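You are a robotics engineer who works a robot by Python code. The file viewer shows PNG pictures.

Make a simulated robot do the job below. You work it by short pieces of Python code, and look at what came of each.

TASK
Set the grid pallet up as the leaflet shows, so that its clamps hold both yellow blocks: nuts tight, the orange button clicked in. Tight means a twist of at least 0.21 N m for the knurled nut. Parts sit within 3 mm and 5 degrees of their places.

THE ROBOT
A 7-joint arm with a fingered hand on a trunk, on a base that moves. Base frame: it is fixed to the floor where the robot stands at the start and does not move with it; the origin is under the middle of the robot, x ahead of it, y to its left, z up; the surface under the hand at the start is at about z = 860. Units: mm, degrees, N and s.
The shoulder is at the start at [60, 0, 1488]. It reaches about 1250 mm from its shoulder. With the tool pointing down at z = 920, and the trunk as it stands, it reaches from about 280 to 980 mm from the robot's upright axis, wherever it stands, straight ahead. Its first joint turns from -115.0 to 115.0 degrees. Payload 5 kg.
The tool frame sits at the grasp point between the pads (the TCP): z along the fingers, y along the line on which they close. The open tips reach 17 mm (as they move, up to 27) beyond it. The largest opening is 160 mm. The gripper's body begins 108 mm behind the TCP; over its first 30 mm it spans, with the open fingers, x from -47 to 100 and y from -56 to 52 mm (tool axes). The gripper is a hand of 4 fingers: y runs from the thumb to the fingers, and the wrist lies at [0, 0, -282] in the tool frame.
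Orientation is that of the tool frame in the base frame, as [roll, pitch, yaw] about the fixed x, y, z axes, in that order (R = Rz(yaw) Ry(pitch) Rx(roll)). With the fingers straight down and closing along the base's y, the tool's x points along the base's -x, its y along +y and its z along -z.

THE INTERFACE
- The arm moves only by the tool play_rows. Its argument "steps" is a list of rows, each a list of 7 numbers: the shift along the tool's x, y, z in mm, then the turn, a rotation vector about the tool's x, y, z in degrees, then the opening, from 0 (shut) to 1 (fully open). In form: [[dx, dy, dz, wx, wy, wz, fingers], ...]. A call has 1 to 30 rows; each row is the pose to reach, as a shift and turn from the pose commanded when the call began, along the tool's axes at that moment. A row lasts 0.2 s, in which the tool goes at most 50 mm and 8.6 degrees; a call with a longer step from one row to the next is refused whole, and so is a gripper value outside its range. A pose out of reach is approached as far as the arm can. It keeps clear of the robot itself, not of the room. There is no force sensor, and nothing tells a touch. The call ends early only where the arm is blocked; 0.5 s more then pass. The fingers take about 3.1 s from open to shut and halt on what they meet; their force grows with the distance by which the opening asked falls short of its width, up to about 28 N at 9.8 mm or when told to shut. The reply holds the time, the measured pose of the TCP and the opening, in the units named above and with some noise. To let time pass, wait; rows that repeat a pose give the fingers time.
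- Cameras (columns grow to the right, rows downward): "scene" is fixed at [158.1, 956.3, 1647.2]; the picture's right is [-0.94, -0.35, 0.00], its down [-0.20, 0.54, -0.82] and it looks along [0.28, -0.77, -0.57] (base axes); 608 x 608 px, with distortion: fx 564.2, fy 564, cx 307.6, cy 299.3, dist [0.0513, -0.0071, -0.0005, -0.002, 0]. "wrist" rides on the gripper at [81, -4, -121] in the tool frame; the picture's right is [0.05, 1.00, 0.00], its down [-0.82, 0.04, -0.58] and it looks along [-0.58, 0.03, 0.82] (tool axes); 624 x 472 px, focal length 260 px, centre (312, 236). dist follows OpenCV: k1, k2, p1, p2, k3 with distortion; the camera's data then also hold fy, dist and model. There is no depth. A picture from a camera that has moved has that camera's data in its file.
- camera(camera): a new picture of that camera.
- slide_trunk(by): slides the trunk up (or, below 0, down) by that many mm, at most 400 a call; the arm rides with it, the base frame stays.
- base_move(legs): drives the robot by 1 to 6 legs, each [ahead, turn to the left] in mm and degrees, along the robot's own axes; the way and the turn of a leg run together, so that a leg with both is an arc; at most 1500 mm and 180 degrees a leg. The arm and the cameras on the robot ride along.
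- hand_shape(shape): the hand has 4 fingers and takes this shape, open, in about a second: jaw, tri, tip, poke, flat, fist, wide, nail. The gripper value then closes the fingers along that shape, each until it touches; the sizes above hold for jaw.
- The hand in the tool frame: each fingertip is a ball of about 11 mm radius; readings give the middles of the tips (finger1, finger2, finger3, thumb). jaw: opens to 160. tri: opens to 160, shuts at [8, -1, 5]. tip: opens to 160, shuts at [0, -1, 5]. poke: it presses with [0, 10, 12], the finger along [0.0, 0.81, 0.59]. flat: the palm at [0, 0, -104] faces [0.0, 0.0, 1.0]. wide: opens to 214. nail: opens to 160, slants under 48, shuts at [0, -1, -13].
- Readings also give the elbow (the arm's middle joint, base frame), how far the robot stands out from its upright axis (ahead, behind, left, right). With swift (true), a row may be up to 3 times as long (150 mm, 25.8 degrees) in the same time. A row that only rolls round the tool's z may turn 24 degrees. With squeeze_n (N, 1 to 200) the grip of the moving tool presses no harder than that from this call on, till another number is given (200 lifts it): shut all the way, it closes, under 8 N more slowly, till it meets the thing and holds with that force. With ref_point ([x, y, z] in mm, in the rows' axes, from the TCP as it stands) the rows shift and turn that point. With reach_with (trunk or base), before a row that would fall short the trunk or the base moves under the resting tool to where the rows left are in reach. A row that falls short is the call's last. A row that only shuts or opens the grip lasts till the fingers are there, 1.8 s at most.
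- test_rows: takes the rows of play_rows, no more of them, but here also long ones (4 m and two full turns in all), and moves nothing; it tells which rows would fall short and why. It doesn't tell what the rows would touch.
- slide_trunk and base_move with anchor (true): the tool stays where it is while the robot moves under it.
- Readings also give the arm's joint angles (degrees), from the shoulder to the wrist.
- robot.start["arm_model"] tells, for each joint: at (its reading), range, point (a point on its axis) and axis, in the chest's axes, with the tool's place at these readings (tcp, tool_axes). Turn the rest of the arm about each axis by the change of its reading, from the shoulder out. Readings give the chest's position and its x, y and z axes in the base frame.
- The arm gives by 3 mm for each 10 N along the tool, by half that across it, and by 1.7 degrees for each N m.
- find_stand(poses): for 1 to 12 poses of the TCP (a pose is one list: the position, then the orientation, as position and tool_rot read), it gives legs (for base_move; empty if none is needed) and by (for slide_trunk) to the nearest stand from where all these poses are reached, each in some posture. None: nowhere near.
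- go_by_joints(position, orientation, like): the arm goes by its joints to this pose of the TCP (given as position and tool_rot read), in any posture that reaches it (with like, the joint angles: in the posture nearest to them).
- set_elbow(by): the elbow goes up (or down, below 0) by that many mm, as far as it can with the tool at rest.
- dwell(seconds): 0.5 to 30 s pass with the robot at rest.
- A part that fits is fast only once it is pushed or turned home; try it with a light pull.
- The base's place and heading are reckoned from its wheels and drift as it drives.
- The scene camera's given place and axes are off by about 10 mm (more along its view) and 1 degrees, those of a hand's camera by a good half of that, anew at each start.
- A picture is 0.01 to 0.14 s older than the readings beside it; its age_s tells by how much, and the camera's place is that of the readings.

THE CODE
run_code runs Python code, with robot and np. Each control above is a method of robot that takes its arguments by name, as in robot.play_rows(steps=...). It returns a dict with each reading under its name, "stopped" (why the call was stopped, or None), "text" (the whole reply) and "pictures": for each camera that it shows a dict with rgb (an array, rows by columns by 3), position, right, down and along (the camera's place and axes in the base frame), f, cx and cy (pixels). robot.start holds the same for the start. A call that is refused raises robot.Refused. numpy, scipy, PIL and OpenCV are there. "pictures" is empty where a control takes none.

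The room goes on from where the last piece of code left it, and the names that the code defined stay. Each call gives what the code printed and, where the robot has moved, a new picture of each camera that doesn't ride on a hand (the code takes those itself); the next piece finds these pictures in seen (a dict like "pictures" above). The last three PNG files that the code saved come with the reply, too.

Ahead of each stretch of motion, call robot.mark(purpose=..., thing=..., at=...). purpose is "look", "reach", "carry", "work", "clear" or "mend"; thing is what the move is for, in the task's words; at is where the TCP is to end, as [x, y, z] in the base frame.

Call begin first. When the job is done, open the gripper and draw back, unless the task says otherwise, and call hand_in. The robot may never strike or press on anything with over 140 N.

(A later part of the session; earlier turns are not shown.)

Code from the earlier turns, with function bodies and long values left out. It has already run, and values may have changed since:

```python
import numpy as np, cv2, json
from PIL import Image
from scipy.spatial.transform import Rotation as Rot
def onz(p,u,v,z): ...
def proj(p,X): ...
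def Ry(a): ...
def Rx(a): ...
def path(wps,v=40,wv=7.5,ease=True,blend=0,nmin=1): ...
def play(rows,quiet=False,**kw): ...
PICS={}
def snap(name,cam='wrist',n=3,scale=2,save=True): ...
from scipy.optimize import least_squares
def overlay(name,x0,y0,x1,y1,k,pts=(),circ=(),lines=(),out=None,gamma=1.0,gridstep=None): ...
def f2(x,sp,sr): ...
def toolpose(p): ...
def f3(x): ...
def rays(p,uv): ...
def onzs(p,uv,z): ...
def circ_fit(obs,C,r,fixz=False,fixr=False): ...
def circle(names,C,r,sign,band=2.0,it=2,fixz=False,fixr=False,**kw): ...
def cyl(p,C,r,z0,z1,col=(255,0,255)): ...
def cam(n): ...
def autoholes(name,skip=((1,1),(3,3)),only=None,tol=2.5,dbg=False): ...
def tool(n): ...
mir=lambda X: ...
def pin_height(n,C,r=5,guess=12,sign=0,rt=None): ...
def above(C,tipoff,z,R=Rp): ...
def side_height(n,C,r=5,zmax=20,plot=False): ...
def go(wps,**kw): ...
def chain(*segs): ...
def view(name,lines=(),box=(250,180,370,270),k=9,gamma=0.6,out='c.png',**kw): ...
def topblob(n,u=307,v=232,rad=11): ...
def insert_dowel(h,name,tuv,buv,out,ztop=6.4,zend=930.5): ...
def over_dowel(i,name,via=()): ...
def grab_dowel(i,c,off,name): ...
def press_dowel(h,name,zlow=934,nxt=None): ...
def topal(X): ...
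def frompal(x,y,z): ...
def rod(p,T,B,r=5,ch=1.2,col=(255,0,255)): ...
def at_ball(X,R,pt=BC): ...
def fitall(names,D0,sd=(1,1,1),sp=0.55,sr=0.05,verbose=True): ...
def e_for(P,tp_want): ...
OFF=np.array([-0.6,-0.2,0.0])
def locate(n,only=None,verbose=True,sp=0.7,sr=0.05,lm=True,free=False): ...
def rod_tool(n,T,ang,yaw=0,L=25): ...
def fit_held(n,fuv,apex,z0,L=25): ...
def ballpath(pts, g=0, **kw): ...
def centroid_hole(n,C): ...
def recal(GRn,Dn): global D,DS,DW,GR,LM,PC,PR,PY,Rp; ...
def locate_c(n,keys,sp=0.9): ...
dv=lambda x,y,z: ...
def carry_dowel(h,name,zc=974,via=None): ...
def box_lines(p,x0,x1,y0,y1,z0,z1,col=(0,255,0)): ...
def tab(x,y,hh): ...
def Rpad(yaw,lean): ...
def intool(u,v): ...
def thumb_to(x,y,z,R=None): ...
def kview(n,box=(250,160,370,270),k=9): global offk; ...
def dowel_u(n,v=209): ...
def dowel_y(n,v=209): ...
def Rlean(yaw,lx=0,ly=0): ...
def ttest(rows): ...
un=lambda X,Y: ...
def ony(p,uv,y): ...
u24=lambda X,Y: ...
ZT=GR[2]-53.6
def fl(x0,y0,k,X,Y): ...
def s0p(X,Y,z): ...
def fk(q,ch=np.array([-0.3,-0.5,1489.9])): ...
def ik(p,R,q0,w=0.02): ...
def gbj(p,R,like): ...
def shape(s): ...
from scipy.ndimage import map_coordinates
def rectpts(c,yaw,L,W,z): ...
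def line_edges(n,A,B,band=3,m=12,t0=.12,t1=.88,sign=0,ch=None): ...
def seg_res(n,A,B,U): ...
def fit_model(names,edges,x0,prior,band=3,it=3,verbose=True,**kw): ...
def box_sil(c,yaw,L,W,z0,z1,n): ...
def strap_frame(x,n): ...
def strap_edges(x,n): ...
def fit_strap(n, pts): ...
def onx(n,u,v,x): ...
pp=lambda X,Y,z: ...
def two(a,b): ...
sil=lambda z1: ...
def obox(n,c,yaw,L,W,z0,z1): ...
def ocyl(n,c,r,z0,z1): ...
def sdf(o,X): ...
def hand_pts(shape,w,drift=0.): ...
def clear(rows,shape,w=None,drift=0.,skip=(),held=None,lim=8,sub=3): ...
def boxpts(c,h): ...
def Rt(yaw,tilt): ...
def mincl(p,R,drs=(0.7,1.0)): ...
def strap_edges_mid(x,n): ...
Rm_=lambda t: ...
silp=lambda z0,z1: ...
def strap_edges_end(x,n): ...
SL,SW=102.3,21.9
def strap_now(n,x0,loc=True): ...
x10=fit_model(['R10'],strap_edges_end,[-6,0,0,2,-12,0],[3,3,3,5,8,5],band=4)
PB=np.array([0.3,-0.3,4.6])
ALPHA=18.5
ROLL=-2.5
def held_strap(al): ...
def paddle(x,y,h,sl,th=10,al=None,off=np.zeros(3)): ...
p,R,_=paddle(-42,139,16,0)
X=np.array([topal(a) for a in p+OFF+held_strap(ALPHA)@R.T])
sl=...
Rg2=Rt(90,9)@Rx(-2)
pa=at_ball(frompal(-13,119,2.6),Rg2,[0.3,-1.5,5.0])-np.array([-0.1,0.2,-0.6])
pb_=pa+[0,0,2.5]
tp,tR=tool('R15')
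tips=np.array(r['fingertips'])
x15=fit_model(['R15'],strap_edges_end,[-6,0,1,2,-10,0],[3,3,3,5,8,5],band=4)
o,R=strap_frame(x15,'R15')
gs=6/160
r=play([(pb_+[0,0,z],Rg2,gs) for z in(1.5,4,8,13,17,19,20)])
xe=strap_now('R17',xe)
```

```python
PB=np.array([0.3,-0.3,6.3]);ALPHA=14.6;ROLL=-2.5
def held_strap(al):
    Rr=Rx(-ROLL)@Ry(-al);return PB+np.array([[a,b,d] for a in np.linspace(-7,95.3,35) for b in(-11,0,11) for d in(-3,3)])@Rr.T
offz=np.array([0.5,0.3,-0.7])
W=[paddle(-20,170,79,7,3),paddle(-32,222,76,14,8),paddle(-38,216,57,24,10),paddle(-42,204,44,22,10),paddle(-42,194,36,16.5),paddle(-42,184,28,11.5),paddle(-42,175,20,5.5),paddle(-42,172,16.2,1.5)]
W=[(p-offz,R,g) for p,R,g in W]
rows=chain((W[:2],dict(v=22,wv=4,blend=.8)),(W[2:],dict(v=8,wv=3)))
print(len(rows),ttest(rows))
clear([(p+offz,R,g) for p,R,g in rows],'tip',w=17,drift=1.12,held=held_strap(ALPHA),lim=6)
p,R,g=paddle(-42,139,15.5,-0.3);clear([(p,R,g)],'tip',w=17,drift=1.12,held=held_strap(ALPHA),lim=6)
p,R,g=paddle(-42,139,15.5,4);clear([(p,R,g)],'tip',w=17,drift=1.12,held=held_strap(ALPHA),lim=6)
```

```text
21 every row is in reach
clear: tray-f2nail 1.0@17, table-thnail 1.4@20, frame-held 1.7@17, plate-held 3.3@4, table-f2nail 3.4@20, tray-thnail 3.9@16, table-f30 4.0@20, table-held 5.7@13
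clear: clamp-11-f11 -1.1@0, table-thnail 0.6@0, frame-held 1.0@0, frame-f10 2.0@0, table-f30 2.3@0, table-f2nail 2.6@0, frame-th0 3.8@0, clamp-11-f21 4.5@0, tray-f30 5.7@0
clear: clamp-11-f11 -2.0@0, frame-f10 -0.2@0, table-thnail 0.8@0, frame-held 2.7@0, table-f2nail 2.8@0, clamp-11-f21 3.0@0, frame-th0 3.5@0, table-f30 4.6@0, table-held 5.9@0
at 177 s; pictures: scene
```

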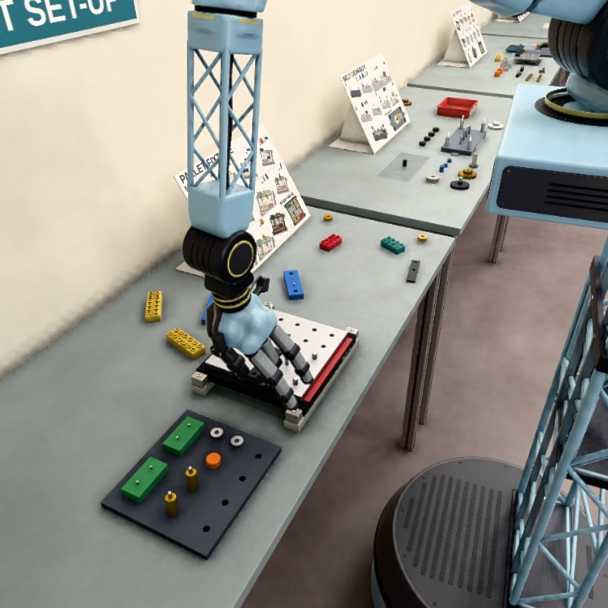

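```python
robot.mark(purpose='mend',thing='dowel under the pallet',at=list(map(float,tab(-44,140,22))))
for x,y in[(-44,140),(-45,140),(-45,141)]:
    clear([paddle(x,y,15.5,-0.3),paddle(x,y,15.5,3.5)],'tip',w=17,drift=1.12,held=held_strap(ALPHA),lim=4)
W=[paddle(-20,170,81,6,3),paddle(-32,223,78,13,8),paddle(-39,216,57,24,10),paddle(-44,204,44,22,10)]
W=[(p-offz,R,g) for p,R,g in W]
rows=chain((W[:2],dict(v=22,wv=4,blend=.8)),(W[2:],dict(v=9,wv=3)))
clear([(p+offz,R,g) for p,R,g in rows],'tip',w=17,drift=1.12,held=held_strap(ALPHA),lim=6)
r=play(rows+[rows[-1]]);print(r['fingertips'])
xe=strap_now('R18',xe);locate('R18')
Image.fromarray(PICS['R18']['rgb']).resize((1248,944),Image.LANCZOS).save('c.png')
```

```text
clear: clamp-11-f11 -0.4@1, table-thnail 0.6@0, frame-held 1.0@0, frame-f10 2.0@1, table-f30 2.3@0, table-f2nail 2.6@0, clamp-11-f21 2.8@1
clear: clamp-11-f11 0.4@1, table-thnail 0.6@0, frame-held 1.0@0, clamp-11-f21 2.2@1, table-f30 2.3@0, frame-f11 2.5@1, table-f2nail 2.6@0
clear: clamp-11-f11 0.4@1, table-thnail 0.6@0, frame-held 1.0@0, table-f30 2.3@0, table-f2nail 2.6@0, clamp-11-f21 3.1@1, frame-f11 3.3@1
clear: frame-held 3.5@12, table-held 5.5@14
t 180.1 pos [496.7, 364.6, 910.7] rot [177.4, 7.5, -106.4] open 16.3 q [-30.5, 66.8, 6.7, 110.0, -40.5, -0.9, -90.3]  
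   cmd [496.52 362.46 911.11] err [ 0.18  2.14 -0.41] rot err [ 0.12  0.07 -0.09]
[[30.7, 94.9, 4.6], [0.0, 17.7, 5.4], [-29.9, 94.3, 4.8], [0.1, -20.3, 3.3]]
fit [ -8.84   0.34   3.65   2.7  -11.    -0.86] rms px 0.34 n [10, 10, 12]
tail [-42.64 213.84  -7.55] nose [-58.51 118.16 -40.08]
R18 holes 0 [] tool [496.9  363.67 908.62] off [ 0.38  1.22 -2.5 ] rot off [ 0.11 -0.07 -0.1 ]
at 180 s; pictures: scene, c.png
```

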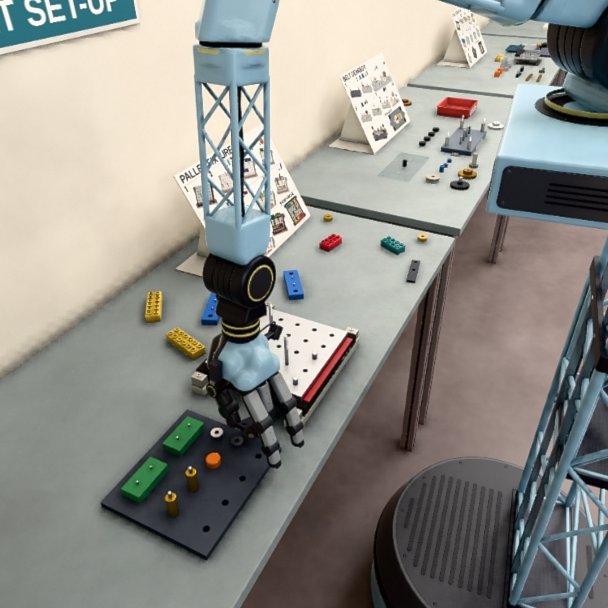

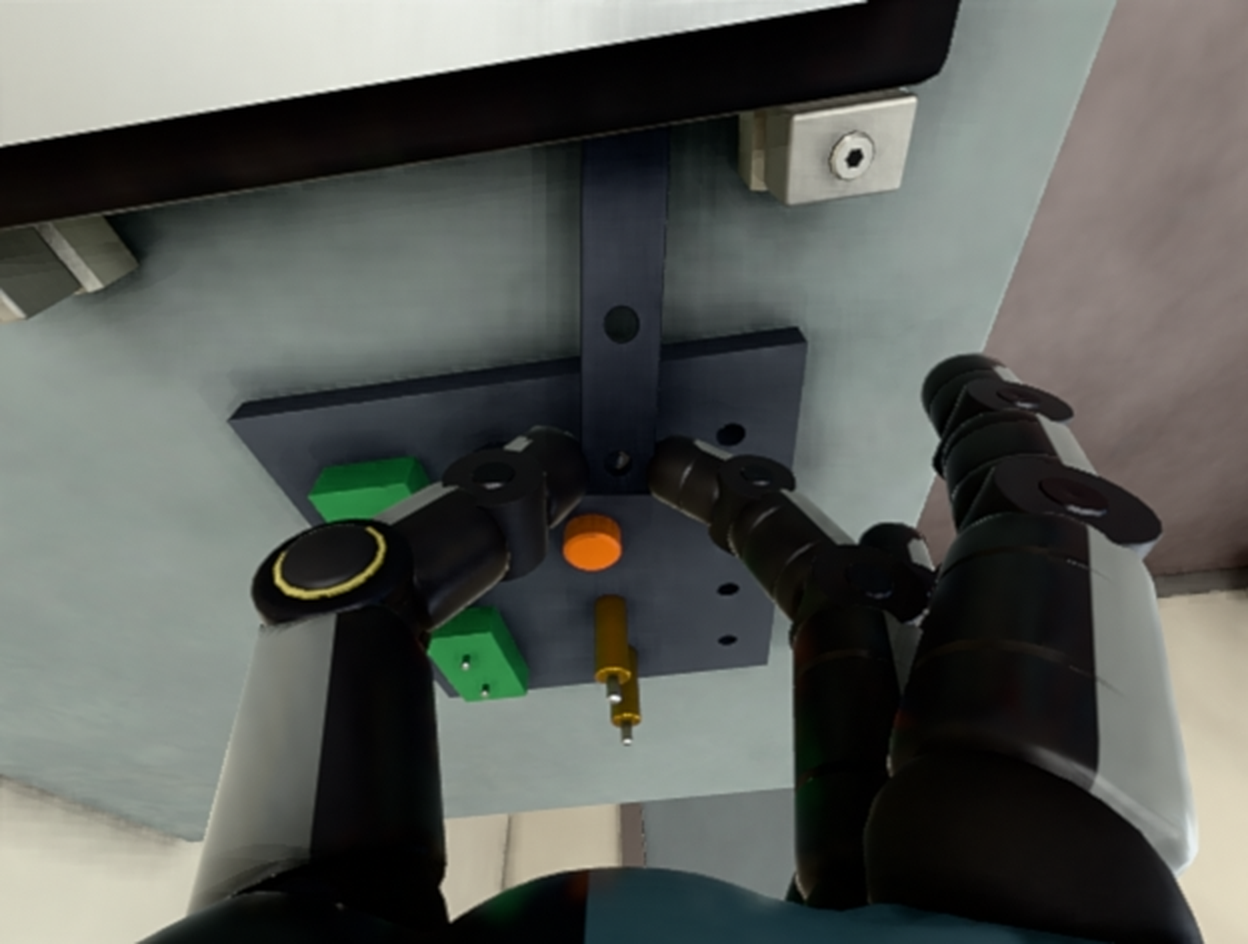

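```python
def hole_px(n,u,v,r):
    im=PICS[n]['avg'].mean(2);pts=[]
    for it in range(2):
        pts=[]
        for a in np.linspace(0,2*np.pi,40,endpoint=False):
            s=np.arange(r-3,r+3,.1);pr=map_coordinates(im,[v+s*np.sin(a)-.5,u+s*np.cos(a)-.5],order=1)
            g=np.abs(pr[8:]-pr[:-8]);i=np.argmax(g);pts.append((u+s[i+4]*np.cos(a),v+s[i+4]*np.sin(a)))
        pts=np.array(pts);o=least_squares(lambda q:np.hypot((pts[:,0]-q[0])/q[2],(pts[:,1]-q[1])/q[3])*r-r,[u,v,r,r],loss='soft_l1',f_scale=.2).x;u,v=o[:2]
    return o
for n in('R16','R17','R18'): print(n,hole_px(n,310,162,8.7),hole_px(n,309,231,6.5))
a=np.hstack([overlay(n,270,60,350,260,6,gamma=.5,out='t.png') for n in('R17','R18')]);Image.fromarray(a).save('t.png')
for al in(13.7,14.7,15.7,16.7):
    x=np.array([0,0,0,2.85,-al,-.22]);x[:3]=np.array([-5.87,-.14,-.11])+Rot.from_rotvec([2.85,-15.73,-.22],degrees=True).apply([7,0,0])-Rot.from_rotvec(x[3:],degrees=True).apply([7,0,0])
    o,R=strap_frame(x,'R18');print(al,proj(cam('R18'),[o+R@[50.5,0,0],o+R@[50.5,4.5,0]]).round(2).tolist())
```

```text
R16 [311.04 162.63   8.18   7.63] [309.01 232.83   5.95   6.16]
R17 [310.34 161.9    7.91   8.09] [   308.25 -91227.11     -3.9      -3.9 ]
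R18 [310.87 162.27   9.04   9.55] [307.46 231.23   5.72   6.06]
13.7 [[310.86, 161.43], [319.17, 161.65]]
14.7 [[310.8, 161.31], [319.07, 161.53]]
15.7 [[310.74, 161.22], [318.97, 161.45]]
16.7 [[310.69, 161.16], [318.88, 161.38]]
at 180 s; pictures: t.png
```

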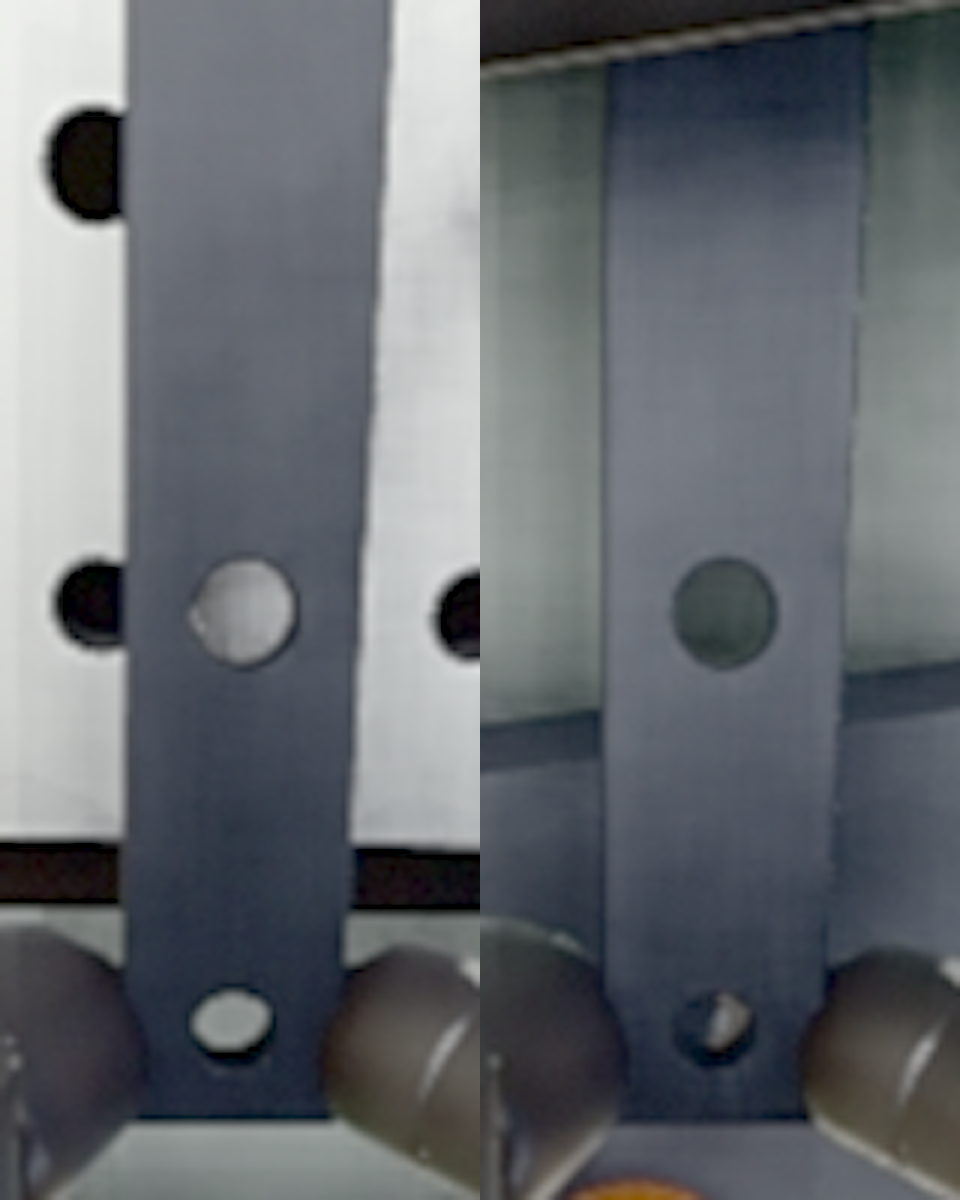

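```python
def pd_(y,h,sl,x=-44.5,th=9):
    p,R,g=paddle(x,y,h,sl,th);return (p-offz,R,g)
def chk(rows): clear([(p+offz,R,g) for p,R,g in rows],'tip',w=17,drift=1.12,held=held_strap(ALPHA),lim=3)
W=[pd_(193,36,16.5),pd_(182,29,12),pd_(173,21.5,6.3),pd_(170,15.4,0.5),pd_(166,15.2,-1.2)]
rows=path(W,v=6,wv=2.6);chk(rows);print(len(rows))
r=play(rows+[rows[-1]])
snap('Q0',save=False)
rows=path([pd_(141,15.2,-1.2)],v=8);chk(rows)
r=play(rows+[rows[-1]]);print(r['fingertips'])
snap('Q1');locate('Q1');tp,tR=tool('Q1');print('pinch',topal(tp+tR@PB)+[0,0,53.6])
```

```text
clear: frame-held -0.2@10, table-thnail 0.3@10, table-f30 1.5@10, table-f2nail 2.2@10
11
t 182.7 pos [493.4, 327.3, 881.7] rot [177.5, -15.7, -105.4] open 16.3 q [-32.8, 72.8, 9.3, 97.8, -36.1, 28.7, -93.0]  
   cmd [492.53 327.17 882.01] err [ 0.87  0.13 -0.31] rot err [ 0.1  -0.03 -0.11]
clear: frame-held -0.2@0, table-thnail 0.3@4, clamp-11-f11 0.5@4, table-f30 1.5@0, table-f2nail 2.2@0
t 184.0 pos [488.4, 302.8, 882.3] rot [177.5, -15.6, -105.4] open 16.2 q [-32.1, 72.1, 8.0, 100.6, -37.2, 26.3, -92.8]  
   cmd [489.79 302.32 882.01] err [-1.39  0.48  0.29] rot err [ 0.19 -0.05 -0.11]
[[30.7, 94.9, 4.6], [0.0, 17.7, 5.4], [-29.9, 94.3, 4.8], [0.1, -20.3, 3.3]]
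Q1 holes 3 ['w0', 'w1'] tool [489.51 302.38 881.28] off [-0.28  0.06 -0.73] rot off [ 0.15 -0.16  0.02]
pinch [-44.66 140.96  15.17]
at 184 s; pictures: scene, Q1.png
```

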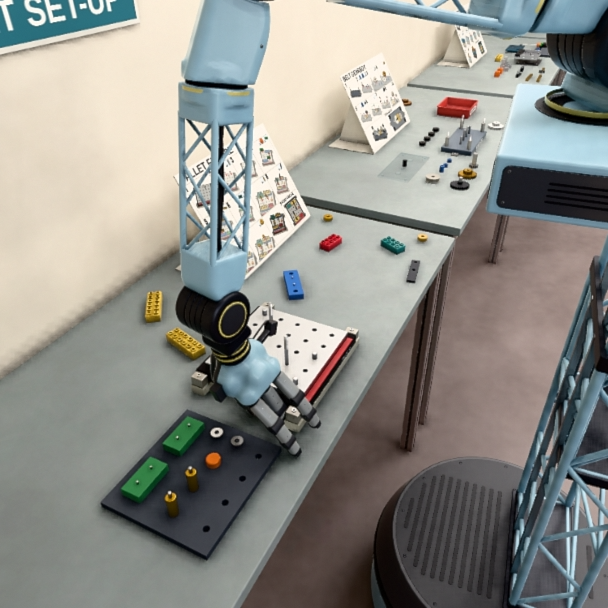

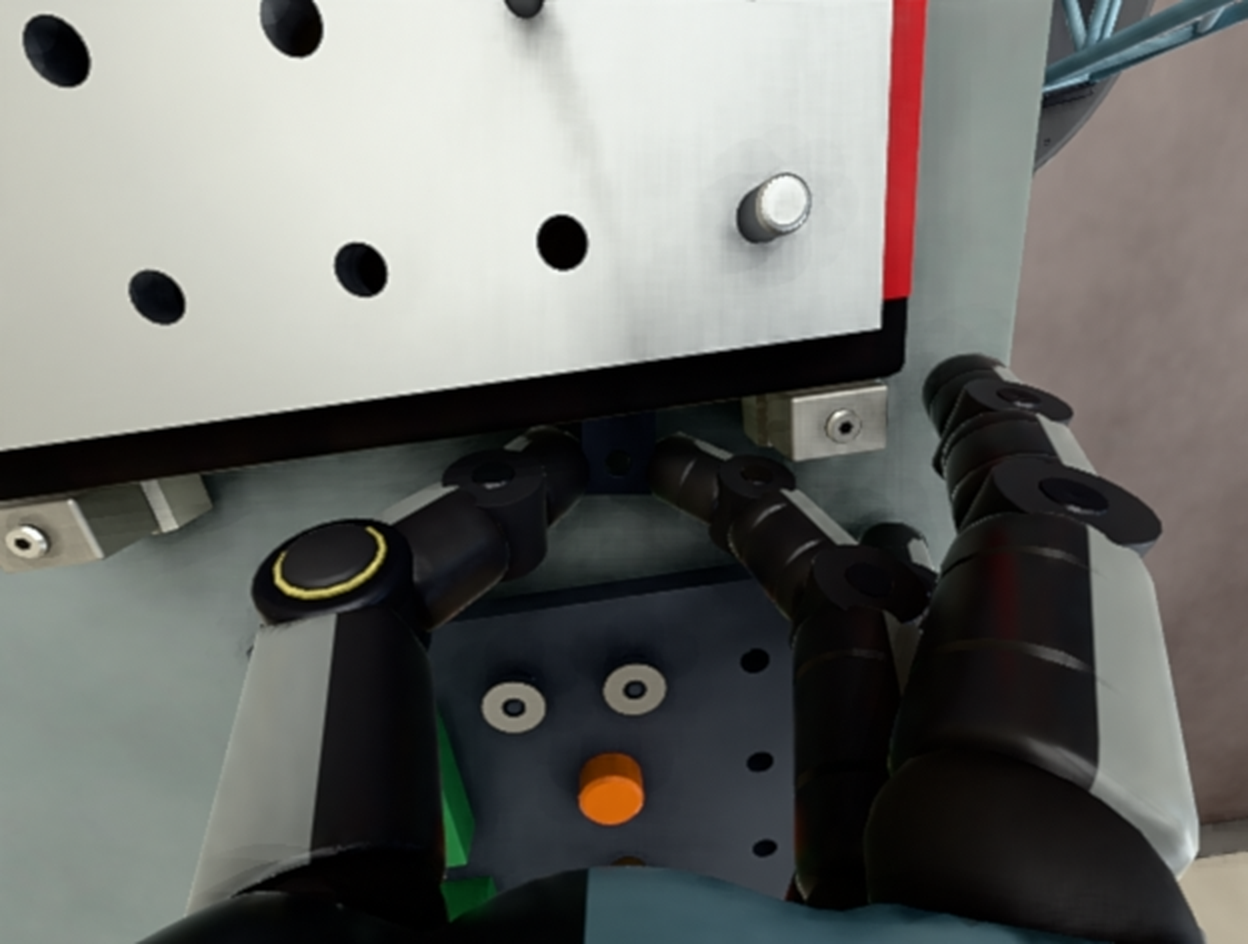

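```python
def tail_v(n):
    im=PICS[n]['avg'].mean(2);pr=im[238:256,298:319].mean(1);g=np.diff(pr);i=np.argmax(np.abs(g));w=np.clip(np.abs(g[i-2:i+3]),0,None)
    lo,hi=pr[i-4:i-2].mean(),pr[i+4:i+6].mean();seg=pr[i-3:i+5]
    return round(float(238+i-3+np.sum((hi-seg)/(hi-lo))),2),round(float(lo)),round(float(hi))
r=play([pd_(141,15.2,s_) for s_ in(0.8,2.6,3.8,4.6,4.6)],quiet=True)
snap('Q2',n=6,save=False);locate('Q2');tp,tR=tool('Q2');print('pinch',topal(tp+tR@PB)+[0,0,53.6])
for n in('R15','R16','R17','R18','Q0','Q1','Q2'): print(n,tail_v(n))
a=np.hstack([overlay(n,285,200,335,255,12,gamma=.35,out='t.png') for n in('Q0','Q1','Q2')]);Image.fromarray(a).save('t.png')
```

```text
Q2 holes 3 ['w0', 'w1'] tool [489.02 301.74 881.44] off [-0.61  0.02 -0.74] rot off [-0.04  0.04  0.04]
pinch [-45.   140.85  15.16]
R15 (246.43, 10, 79)
R16 (247.44, 11, 77)
R17 (247.19, 8, 81)
R18 (247.75, 8, 31)
Q0 (248.4, 8, 11)
Q1 (247.71, 8, 37)
Q2 (247.51, 5, 39)
at 186 s; pictures: scene, t.png
```

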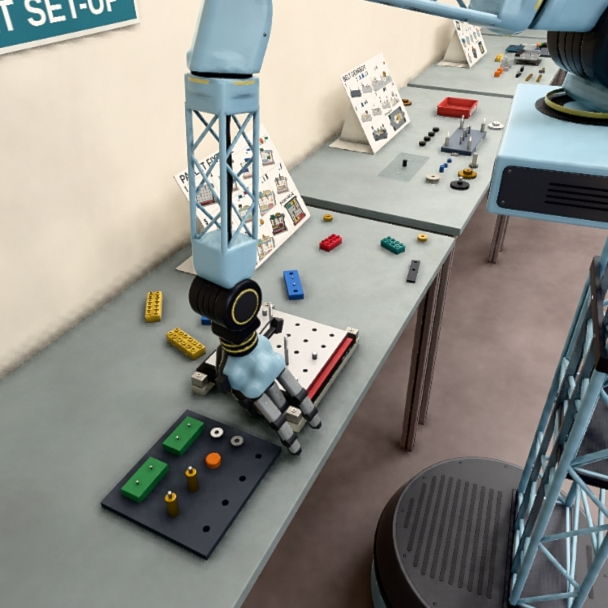

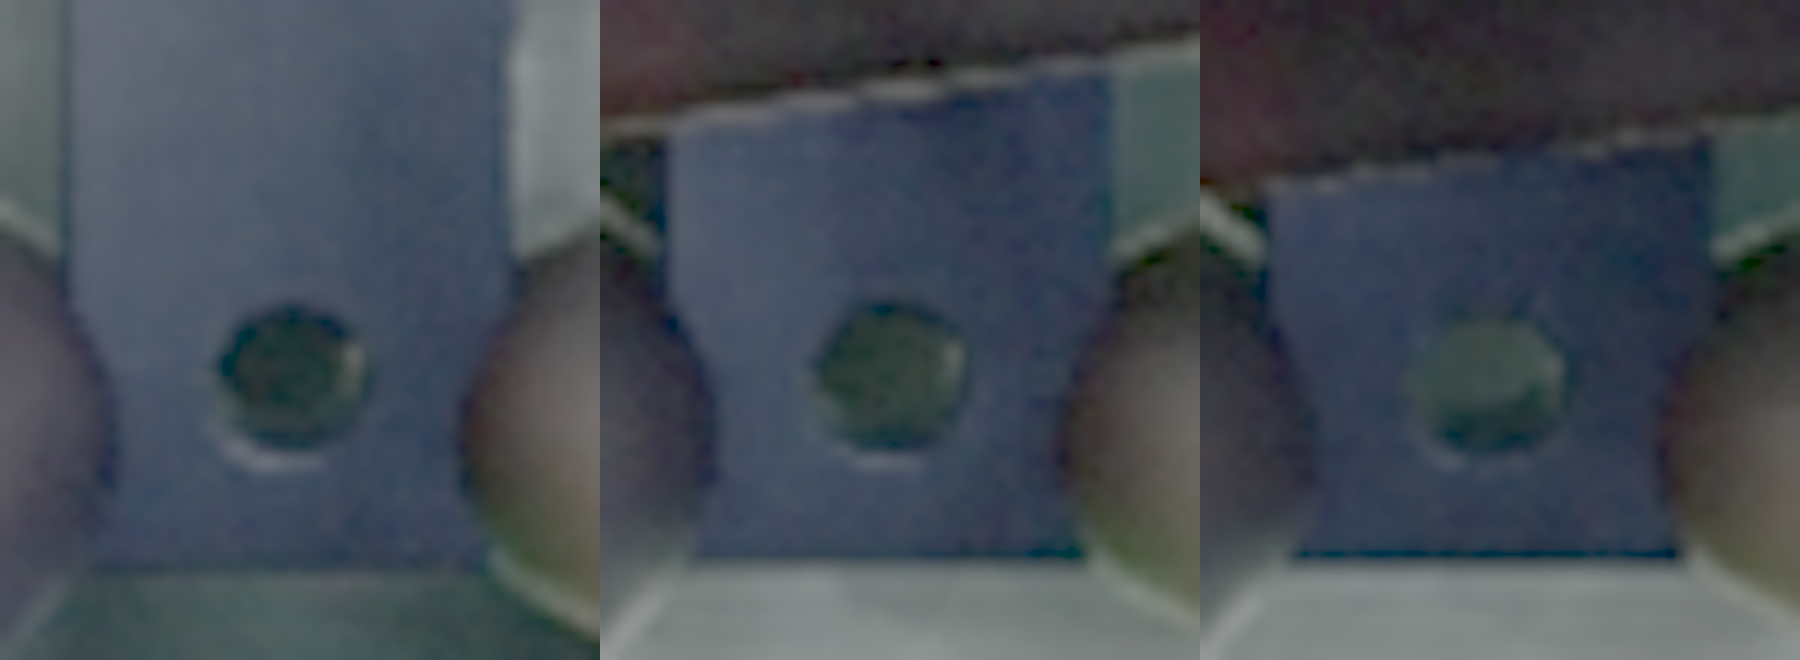

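```python
def stroke(y0,y1,s0,s1,v=5):
    n=int(np.ceil((y1-y0)/v))+1;t=(1-np.cos(np.linspace(0,np.pi,n+1)[1:]))/2*.5+np.linspace(0,1,n+1)[1:]*.5
    return [pd_(y0+(y1-y0)*a,15.2,s0+(s1-s0)*a) for a in t]+[pd_(y1,15.2,s1)]*2
def lift(y,s): return [pd_(y,15.2,a) for a in((s-1.2)/2,-1.2,-1.2)]
def back(y1,y0): 
    n=int(np.ceil((y1-y0)/11));return [pd_(y1+(y0-y1)*a,15.2,-1.2) for a in np.linspace(0,1,n+1)[1:]]+[pd_(y0,15.2,-1.2)]
def press(y,s): return [pd_(y,15.2,a) for a in(1.5,(s+2.5)/2,s)]
rows=stroke(141,157,4.6,4.6)+lift(157,4.6)+back(157,141)+press(141,4.9)
r=play(rows,quiet=True)
rows=stroke(141,171,4.9,4.6,6)+lift(171,4.6)+back(171,142)+press(142,5.6)
r=play(rows,quiet=True)
r=play(stroke(142,173,5.6,5.0,6))
snap('Q3');locate('Q3');print(r['fingertips'])
```

```text
t 195.4 pos [494.5, 334.5, 882.6] rot [177.6, -9.7, -105.3] open 16.1 q [-31.5, 71.5, 9.4, 101.1, -39.0, 21.3, -91.2]  
   cmd [493.13 333.49 882.19] err [1.37 1.01 0.41] rot err [-0.12 -0.07  0.01]
Q3 holes 1 ['w0', 'w1'] tool [493.87 333.99 881.77] off [ 0.74  0.5  -0.42] rot off [-0.13 -0.2   0.03]
[[30.7, 94.9, 4.6], [0.0, 17.7, 5.4], [-29.9, 94.3, 4.8], [0.6, -21.5, 3.5]]
at 195 s; pictures: scene, Q3.png
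```

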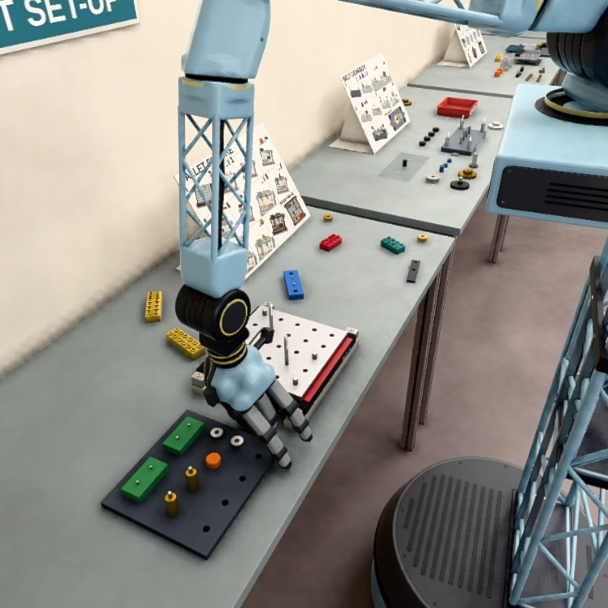

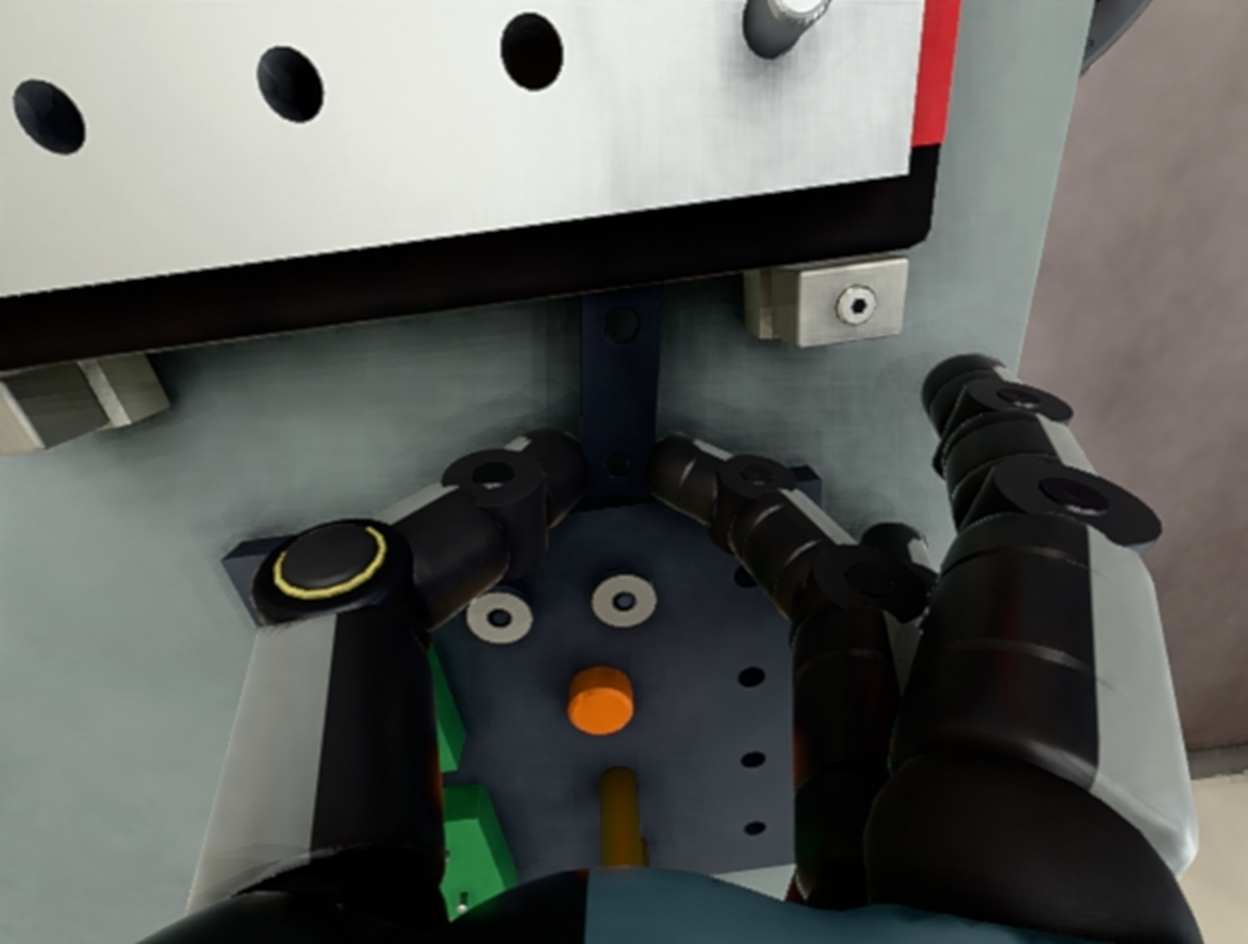

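```python
r=play(lift(173,5)+back(173,142)+press(142,5.9)+stroke(142,173,5.9,5.2,6),quiet=True)
snap('Q4',save=False)
snap('sQ4',cam='scene',save=False)
a=overlay('Q4',240,120,380,260,7,gamma=.45,out='t.png')
```

```text
at 199 s; pictures: scene, t.png
```

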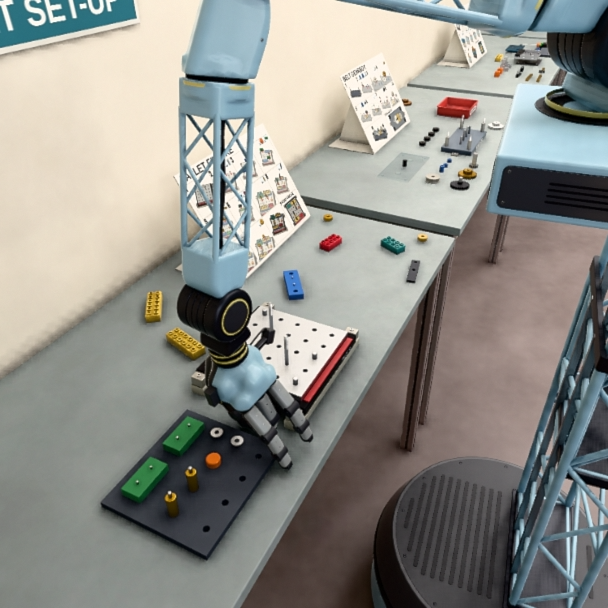

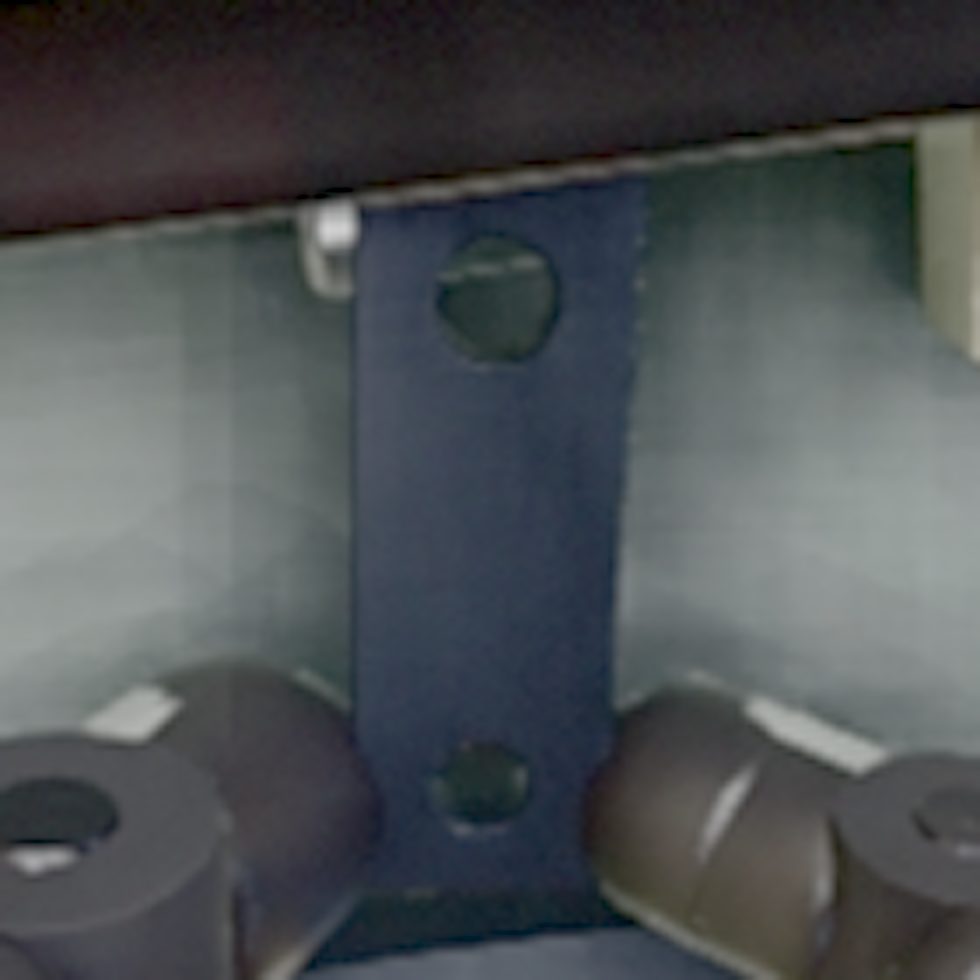

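```python
locate('Q4');c=cam('Q4')
for X,Y in[(305,245),(335,297),(495,280)]: print(topal(onz(c,240+X/7,120+Y/7,ZT+5)))
yd=121.0
def contact_slope(yp,hp,yd):
    # underside (3 below the mid-plane) tangent to the dowel
    L=(yp-yd)/np.cos(np.radians(9));dz=hp-5;return np.degrees(np.arctan2(dz,L)-np.arcsin(8/np.hypot(L,dz)))
ys=np.r_[146,148.5,153,159,165,171,176,181,186,191,196,201,206,211,215,217.5,218.5]
hs=np.interp(ys,[146,168,173,182,193,203,219],[15.2,15.6,20.5,28.5,36,42,43])
W=[];y_=yd
for i,(y,h) in enumerate(zip(ys,hs)):
    if i:
        s=np.radians(sl);y_+=((y-ys[i-1])*np.cos(s)+(h-hs[i-1])*np.sin(s))/(1+np.cos(s))
    sl=contact_slope(y,h,y_);W.append((y,h,sl,y_))
    print(round(y,1),round(h,1),'slope',round(sl,1),'dowel',round(y_,1),'nose y,h',round(y-94*np.cos(np.radians(sl)),1),round(h-3-95*np.sin(np.radians(sl)),1))
chk([pd_(y,h,s) for y,h,s,_ in W])
```

```text
Q4 holes 1 ['w0', 'w1'] tool [492.94 333.32 880.45] off [-0.18 -0.16 -1.74] rot off [ 0.01 -0.14  0.06]
[-36.54 126.29 -48.6 ]
[-38.29 130.68 -48.6 ]
[-51.53 131.04 -48.6 ]
146.0 15.2 slope 4.9 dowel 121.0 nose y,h 52.3 4.1
148.5 15.2 slope 4.8 dowel 122.2 nose y,h 54.8 4.3
153.0 15.3 slope 4.6 dowel 124.5 nose y,h 59.3 4.8
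159.0 15.4 slope 4.3 dowel 127.5 nose y,h 65.3 5.3
165.0 15.5 slope 4.1 dowel 130.5 nose y,h 71.2 5.7
171.0 18.5 slope 8.2 dowel 133.6 nose y,h 78.0 2.0
176.0 23.2 slope 13.9 dowel 136.4 nose y,h 84.8 -2.7
181.0 27.6 slope 18.6 dowel 139.4 nose y,h 91.9 -5.7
186.0 31.2 slope 21.8 dowel 142.5 nose y,h 98.7 -7.0
191.0 34.6 slope 24.4 dowel 145.5 nose y,h 105.4 -7.6
196.0 37.8 slope 26.4 dowel 148.6 nose y,h 111.8 -7.5
201.0 40.8 slope 28.1 dowel 151.6 nose y,h 118.1 -7.0
206.0 42.2 slope 28.3 dowel 154.3 nose y,h 123.2 -5.8
211.0 42.5 slope 27.4 dowel 156.8 nose y,h 127.6 -4.2
215.0 42.8 slope 26.8 dowel 158.7 nose y,h 131.1 -3.1
217.5 42.9 slope 26.4 dowel 159.9 nose y,h 133.3 -2.4
218.5 43.0 slope 26.3 dowel 160.4 nose y,h 134.2 -2.1
clear: table-held -7.4@9, clamp-11-f11 -0.5@1, table-thnail 0.5@0, table-f2nail 2.5@0, tray-f2nail 2.6@7
at 199 s; pictures: none, as the robot has not moved
```

```python
def sim(ys,hs,yd):
    W=[];y_=yd;con=True
    for i,(y,h) in enumerate(zip(ys,hs)):
        stab=np.degrees(np.arcsin(h/np.hypot(95.3,3))-np.arctan2(3,95.3))
        if i:
            for k in range(10):
                t=(k+.5)/10;yy=ys[i-1]+(y-ys[i-1])*t;hh=hs[i-1]+(h-hs[i-1])*t
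                st=np.degrees(np.arcsin(hh/95.35))-1.8;sc_=contact_slope(yy,hh,y_)
                if sc_<st:
                    s=np.radians(sc_);y_+=((y-ys[i-1])*np.cos(s)+(h-hs[i-1])*np.sin(s))/(1+np.cos(s))/10
        sc_=contact_slope(y,h,y_);sl=min(sc_,stab);W.append((y,h,sl,y_,sc_<stab,y_-(y-94*np.cos(np.radians(sl)))))
    return W
ys=np.r_[173,176,180,185,191,197,203,209,215,221,227,233,238,242]
hs=np.interp(ys,[173,176,180,185,197,209,245],[15.2,22,26.5,28,34,39,39])
for yd0 in(126,137.5,144):
    W=sim(ys,hs,yd0);print(yd0,[(int(w_[0]),round(w_[2]),round(w_[3],1),int(w_[4]),round(w_[5])) for w_ in W])
W=sim(ys,hs,137.5)
clear([(p+offz,R,g) for p,R,g in [pd_(*w_[:3]) for w_ in W]],'tip',w=17,drift=1.12,held=held_strap(ALPHA),lim=5)
```

```text
126 [(173, 3, 126, 1, 47), (176, 10, np.float64(127.9), 1, 44), (180, 14, np.float64(129.6), 0, 41), (185, 15, np.float64(131.5), 1, 37), (191, 17, np.float64(134.8), 0, 34), (197, 19, np.float64(138.2), 1, 30), (203, 20, np.float64(141.6), 1, 27), (209, 21, np.float64(144.9), 1, 23), (215, 21, np.float64(147.8), 1, 21), (221, 20, np.float64(150.7), 1, 18), (227, 19, np.float64(153.6), 1, 16), (233, 18, np.float64(156.6), 1, 13), (238, 18, np.float64(159.0), 1, 11), (242, 17, np.float64(160.9), 1, 9)]
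137.5 [(173, 3, 137.5, 1, 58), (176, 12, np.float64(138.8), 0, 55), (180, 14, np.float64(138.8), 0, 50), (185, 15, np.float64(138.8), 0, 45), (191, 17, np.float64(138.8), 0, 38), (197, 19, np.float64(138.8), 0, 31), (203, 20, np.float64(141.8), 1, 27), (209, 21, np.float64(145.2), 1, 24), (215, 21, np.float64(148.1), 1, 21), (221, 20, np.float64(151.0), 1, 18), (227, 19, np.float64(153.9), 1, 16), (233, 18, np.float64(156.8), 1, 13), (238, 18, np.float64(159.3), 1, 11), (242, 17, np.float64(161.2), 1, 9)]
144 [(173, 4, 144, 1, 65), (176, 12, np.float64(144.8), 0, 61), (180, 14, np.float64(144.8), 0, 56), (185, 15, np.float64(144.8), 0, 50), (191, 17, np.float64(144.8), 0, 44), (197, 19, np.float64(144.8), 0, 37), (203, 21, np.float64(144.8), 0, 30), (209, 22, np.float64(147.1), 1, 25), (215, 21, np.float64(150.0), 1, 23), (221, 20, np.float64(152.9), 1, 20), (227, 19, np.float64(155.8), 1, 17), (233, 19, np.float64(158.7), 1, 15), (238, 18, np.float64(161.2), 1, 12), (242, 18, np.float64(163.1), 1, 11)]
clear: table-held -0.0@5, table-thnail 0.5@0, w0-held 1.1@13, tray-f2nail 2.2@2, table-f2nail 2.5@0, tray-thnail 2.8@3, table-f30 4.0@0, w0-th0 4.1@10
at 199 s; pictures: none, as the robot has not moved
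```

```python
ys=np.r_[173,173.5,175,177,180,185,191,197,203,209,215,221,226,229,230]
hs=np.interp(ys,[173,173.5,175,177,180,185,197,209,221,245],[15.2,17.5,21,24.5,27,29,35,39.5,41.5,42])
W=sim(ys,hs,126);print([(int(w_[0]),round(w_[2]),round(float(w_[3]),1),int(w_[4]),round(w_[5])) for w_ in W])
clear([(p+offz,R,g) for p,R,g in [pd_(*w_[:3]) for w_ in W]],'tip',w=17,drift=1.12,held=held_strap(ALPHA),lim=4)
rows=[pd_(y,h,s+2.4) for y,h,s,*_ in W[1:]];rows+=[rows[-1]]
r=play(rows);print(r['fingertips'])
snap('Q5');overlay('Q5',240,20,380,260,5,gamma=.5,out='t.png');
```

```text
[(173, 3, 126.0, 1, 47), (173, 5, 126.3, 1, 46), (175, 9, 127.3, 1, 45), (177, 13, 128.6, 1, 43), (180, 15, 129.0, 0, 40), (185, 16, 130.6, 1, 36), (191, 18, 133.7, 1, 32), (197, 20, 137.1, 1, 29), (203, 21, 140.4, 1, 25), (209, 21, 143.7, 1, 22), (215, 21, 146.8, 1, 19), (221, 21, 149.9, 1, 16), (226, 21, 152.3, 1, 14), (229, 20, 153.7, 1, 13), (230, 20, 154.2, 1, 12)]
clear: table-held -0.0@4, table-thnail 0.4@0, table-f2nail 2.4@0, tray-f20 2.7@0, table-f30 3.6@0, tray-thnail 3.7@5
t 202.6 pos [498.1, 387.6, 908.3] rot [177.3, 8.1, -105.3] open 16.1 q [-31.0, 67.6, 8.2, 107.8, -42.5, 0.5, -88.4]  
   cmd [498.87 388.29 908.79] err [-0.77 -0.69 -0.49] rot err [0.19 0.15 0.02]
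[[30.7, 94.9, 4.6], [0.0, 17.7, 5.4], [-29.9, 94.3, 4.8], [0.6, -21.5, 3.5]]
at 203 s; pictures: scene, Q5.png, t.png
```

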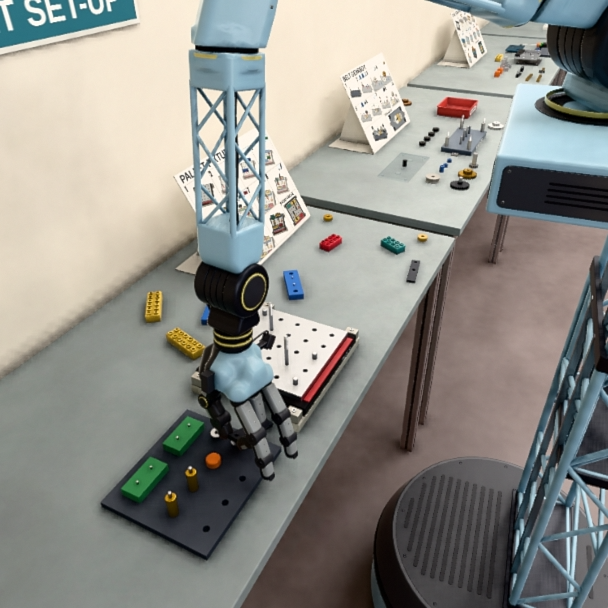

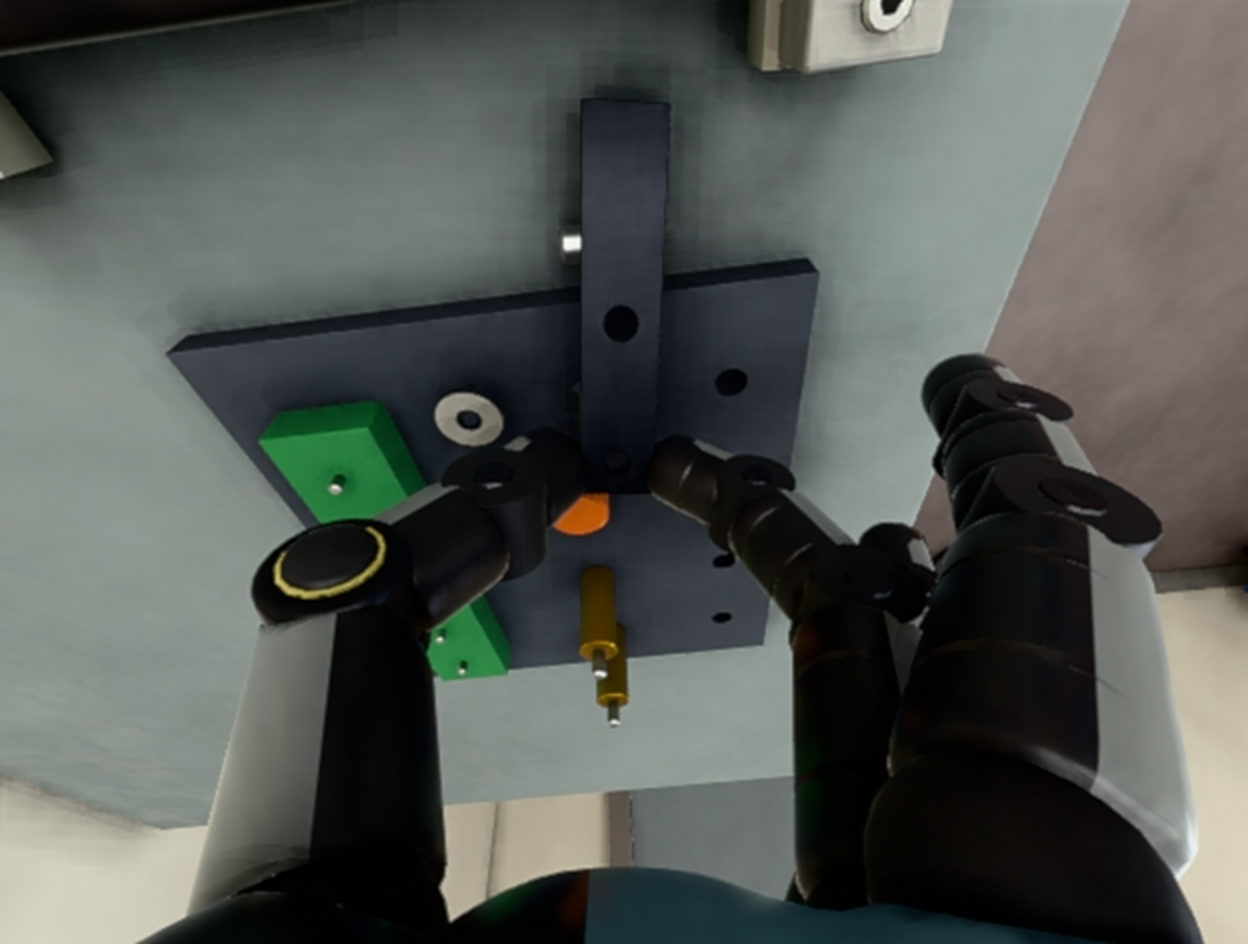

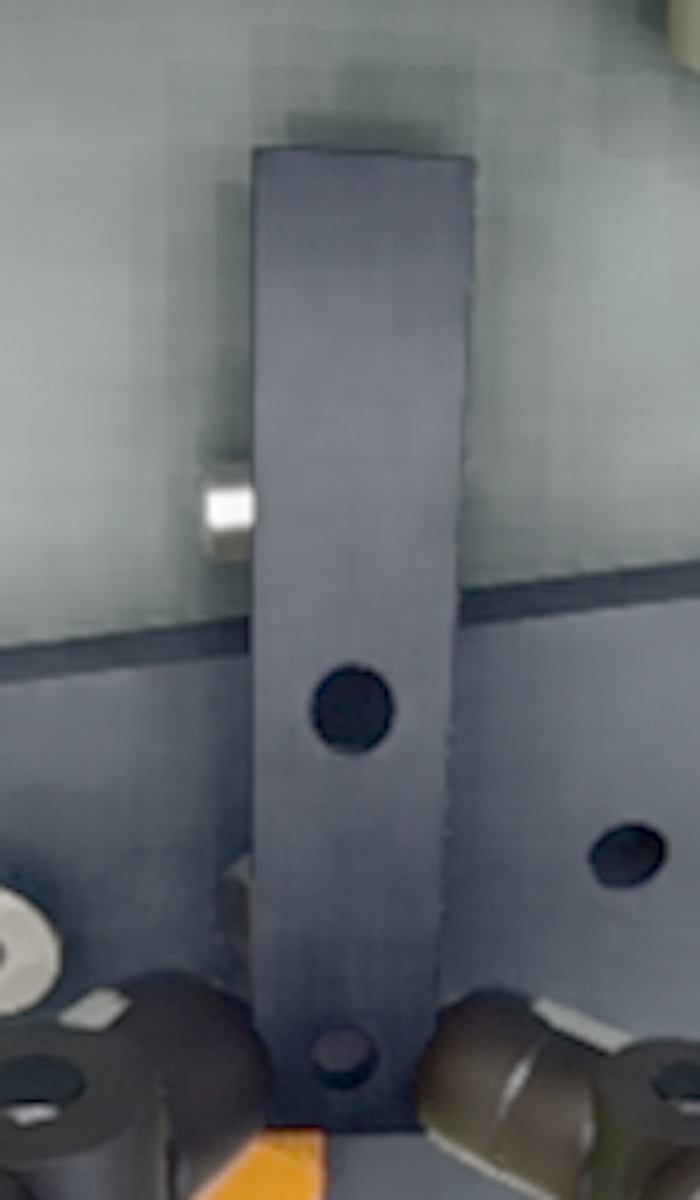

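```python
snap('Q6',save=False)
for n in('Q5','Q6'):
    P=PICS[n];P['e']=e_for(P,(toolpose(P)[0]+P['cp']+OFF+offz)/2)
c=cam('Q5')
print([topal(onz(c,240+X/5,20+Y/5,ZT+5)).round(1) for X,Y in[(205,510),(235,462),(235,562)]],'tray edge',topal(onz(c,240+250/5,20+617/5,ZT)))
a=np.hstack([overlay(n,265,95,325,155,12,gamma=.6,out='t.png') for n in('Q5','Q6')]);Image.fromarray(a).save('t.png')
```

```text
[array([-36.3, 174.6, -48.6]), array([-40.6, 169.9, -48.6]), array([-38.7, 180.9, -48.6])] tray edge [-38.91 189.87 -53.6 ]
at 203 s; pictures: t.png
```

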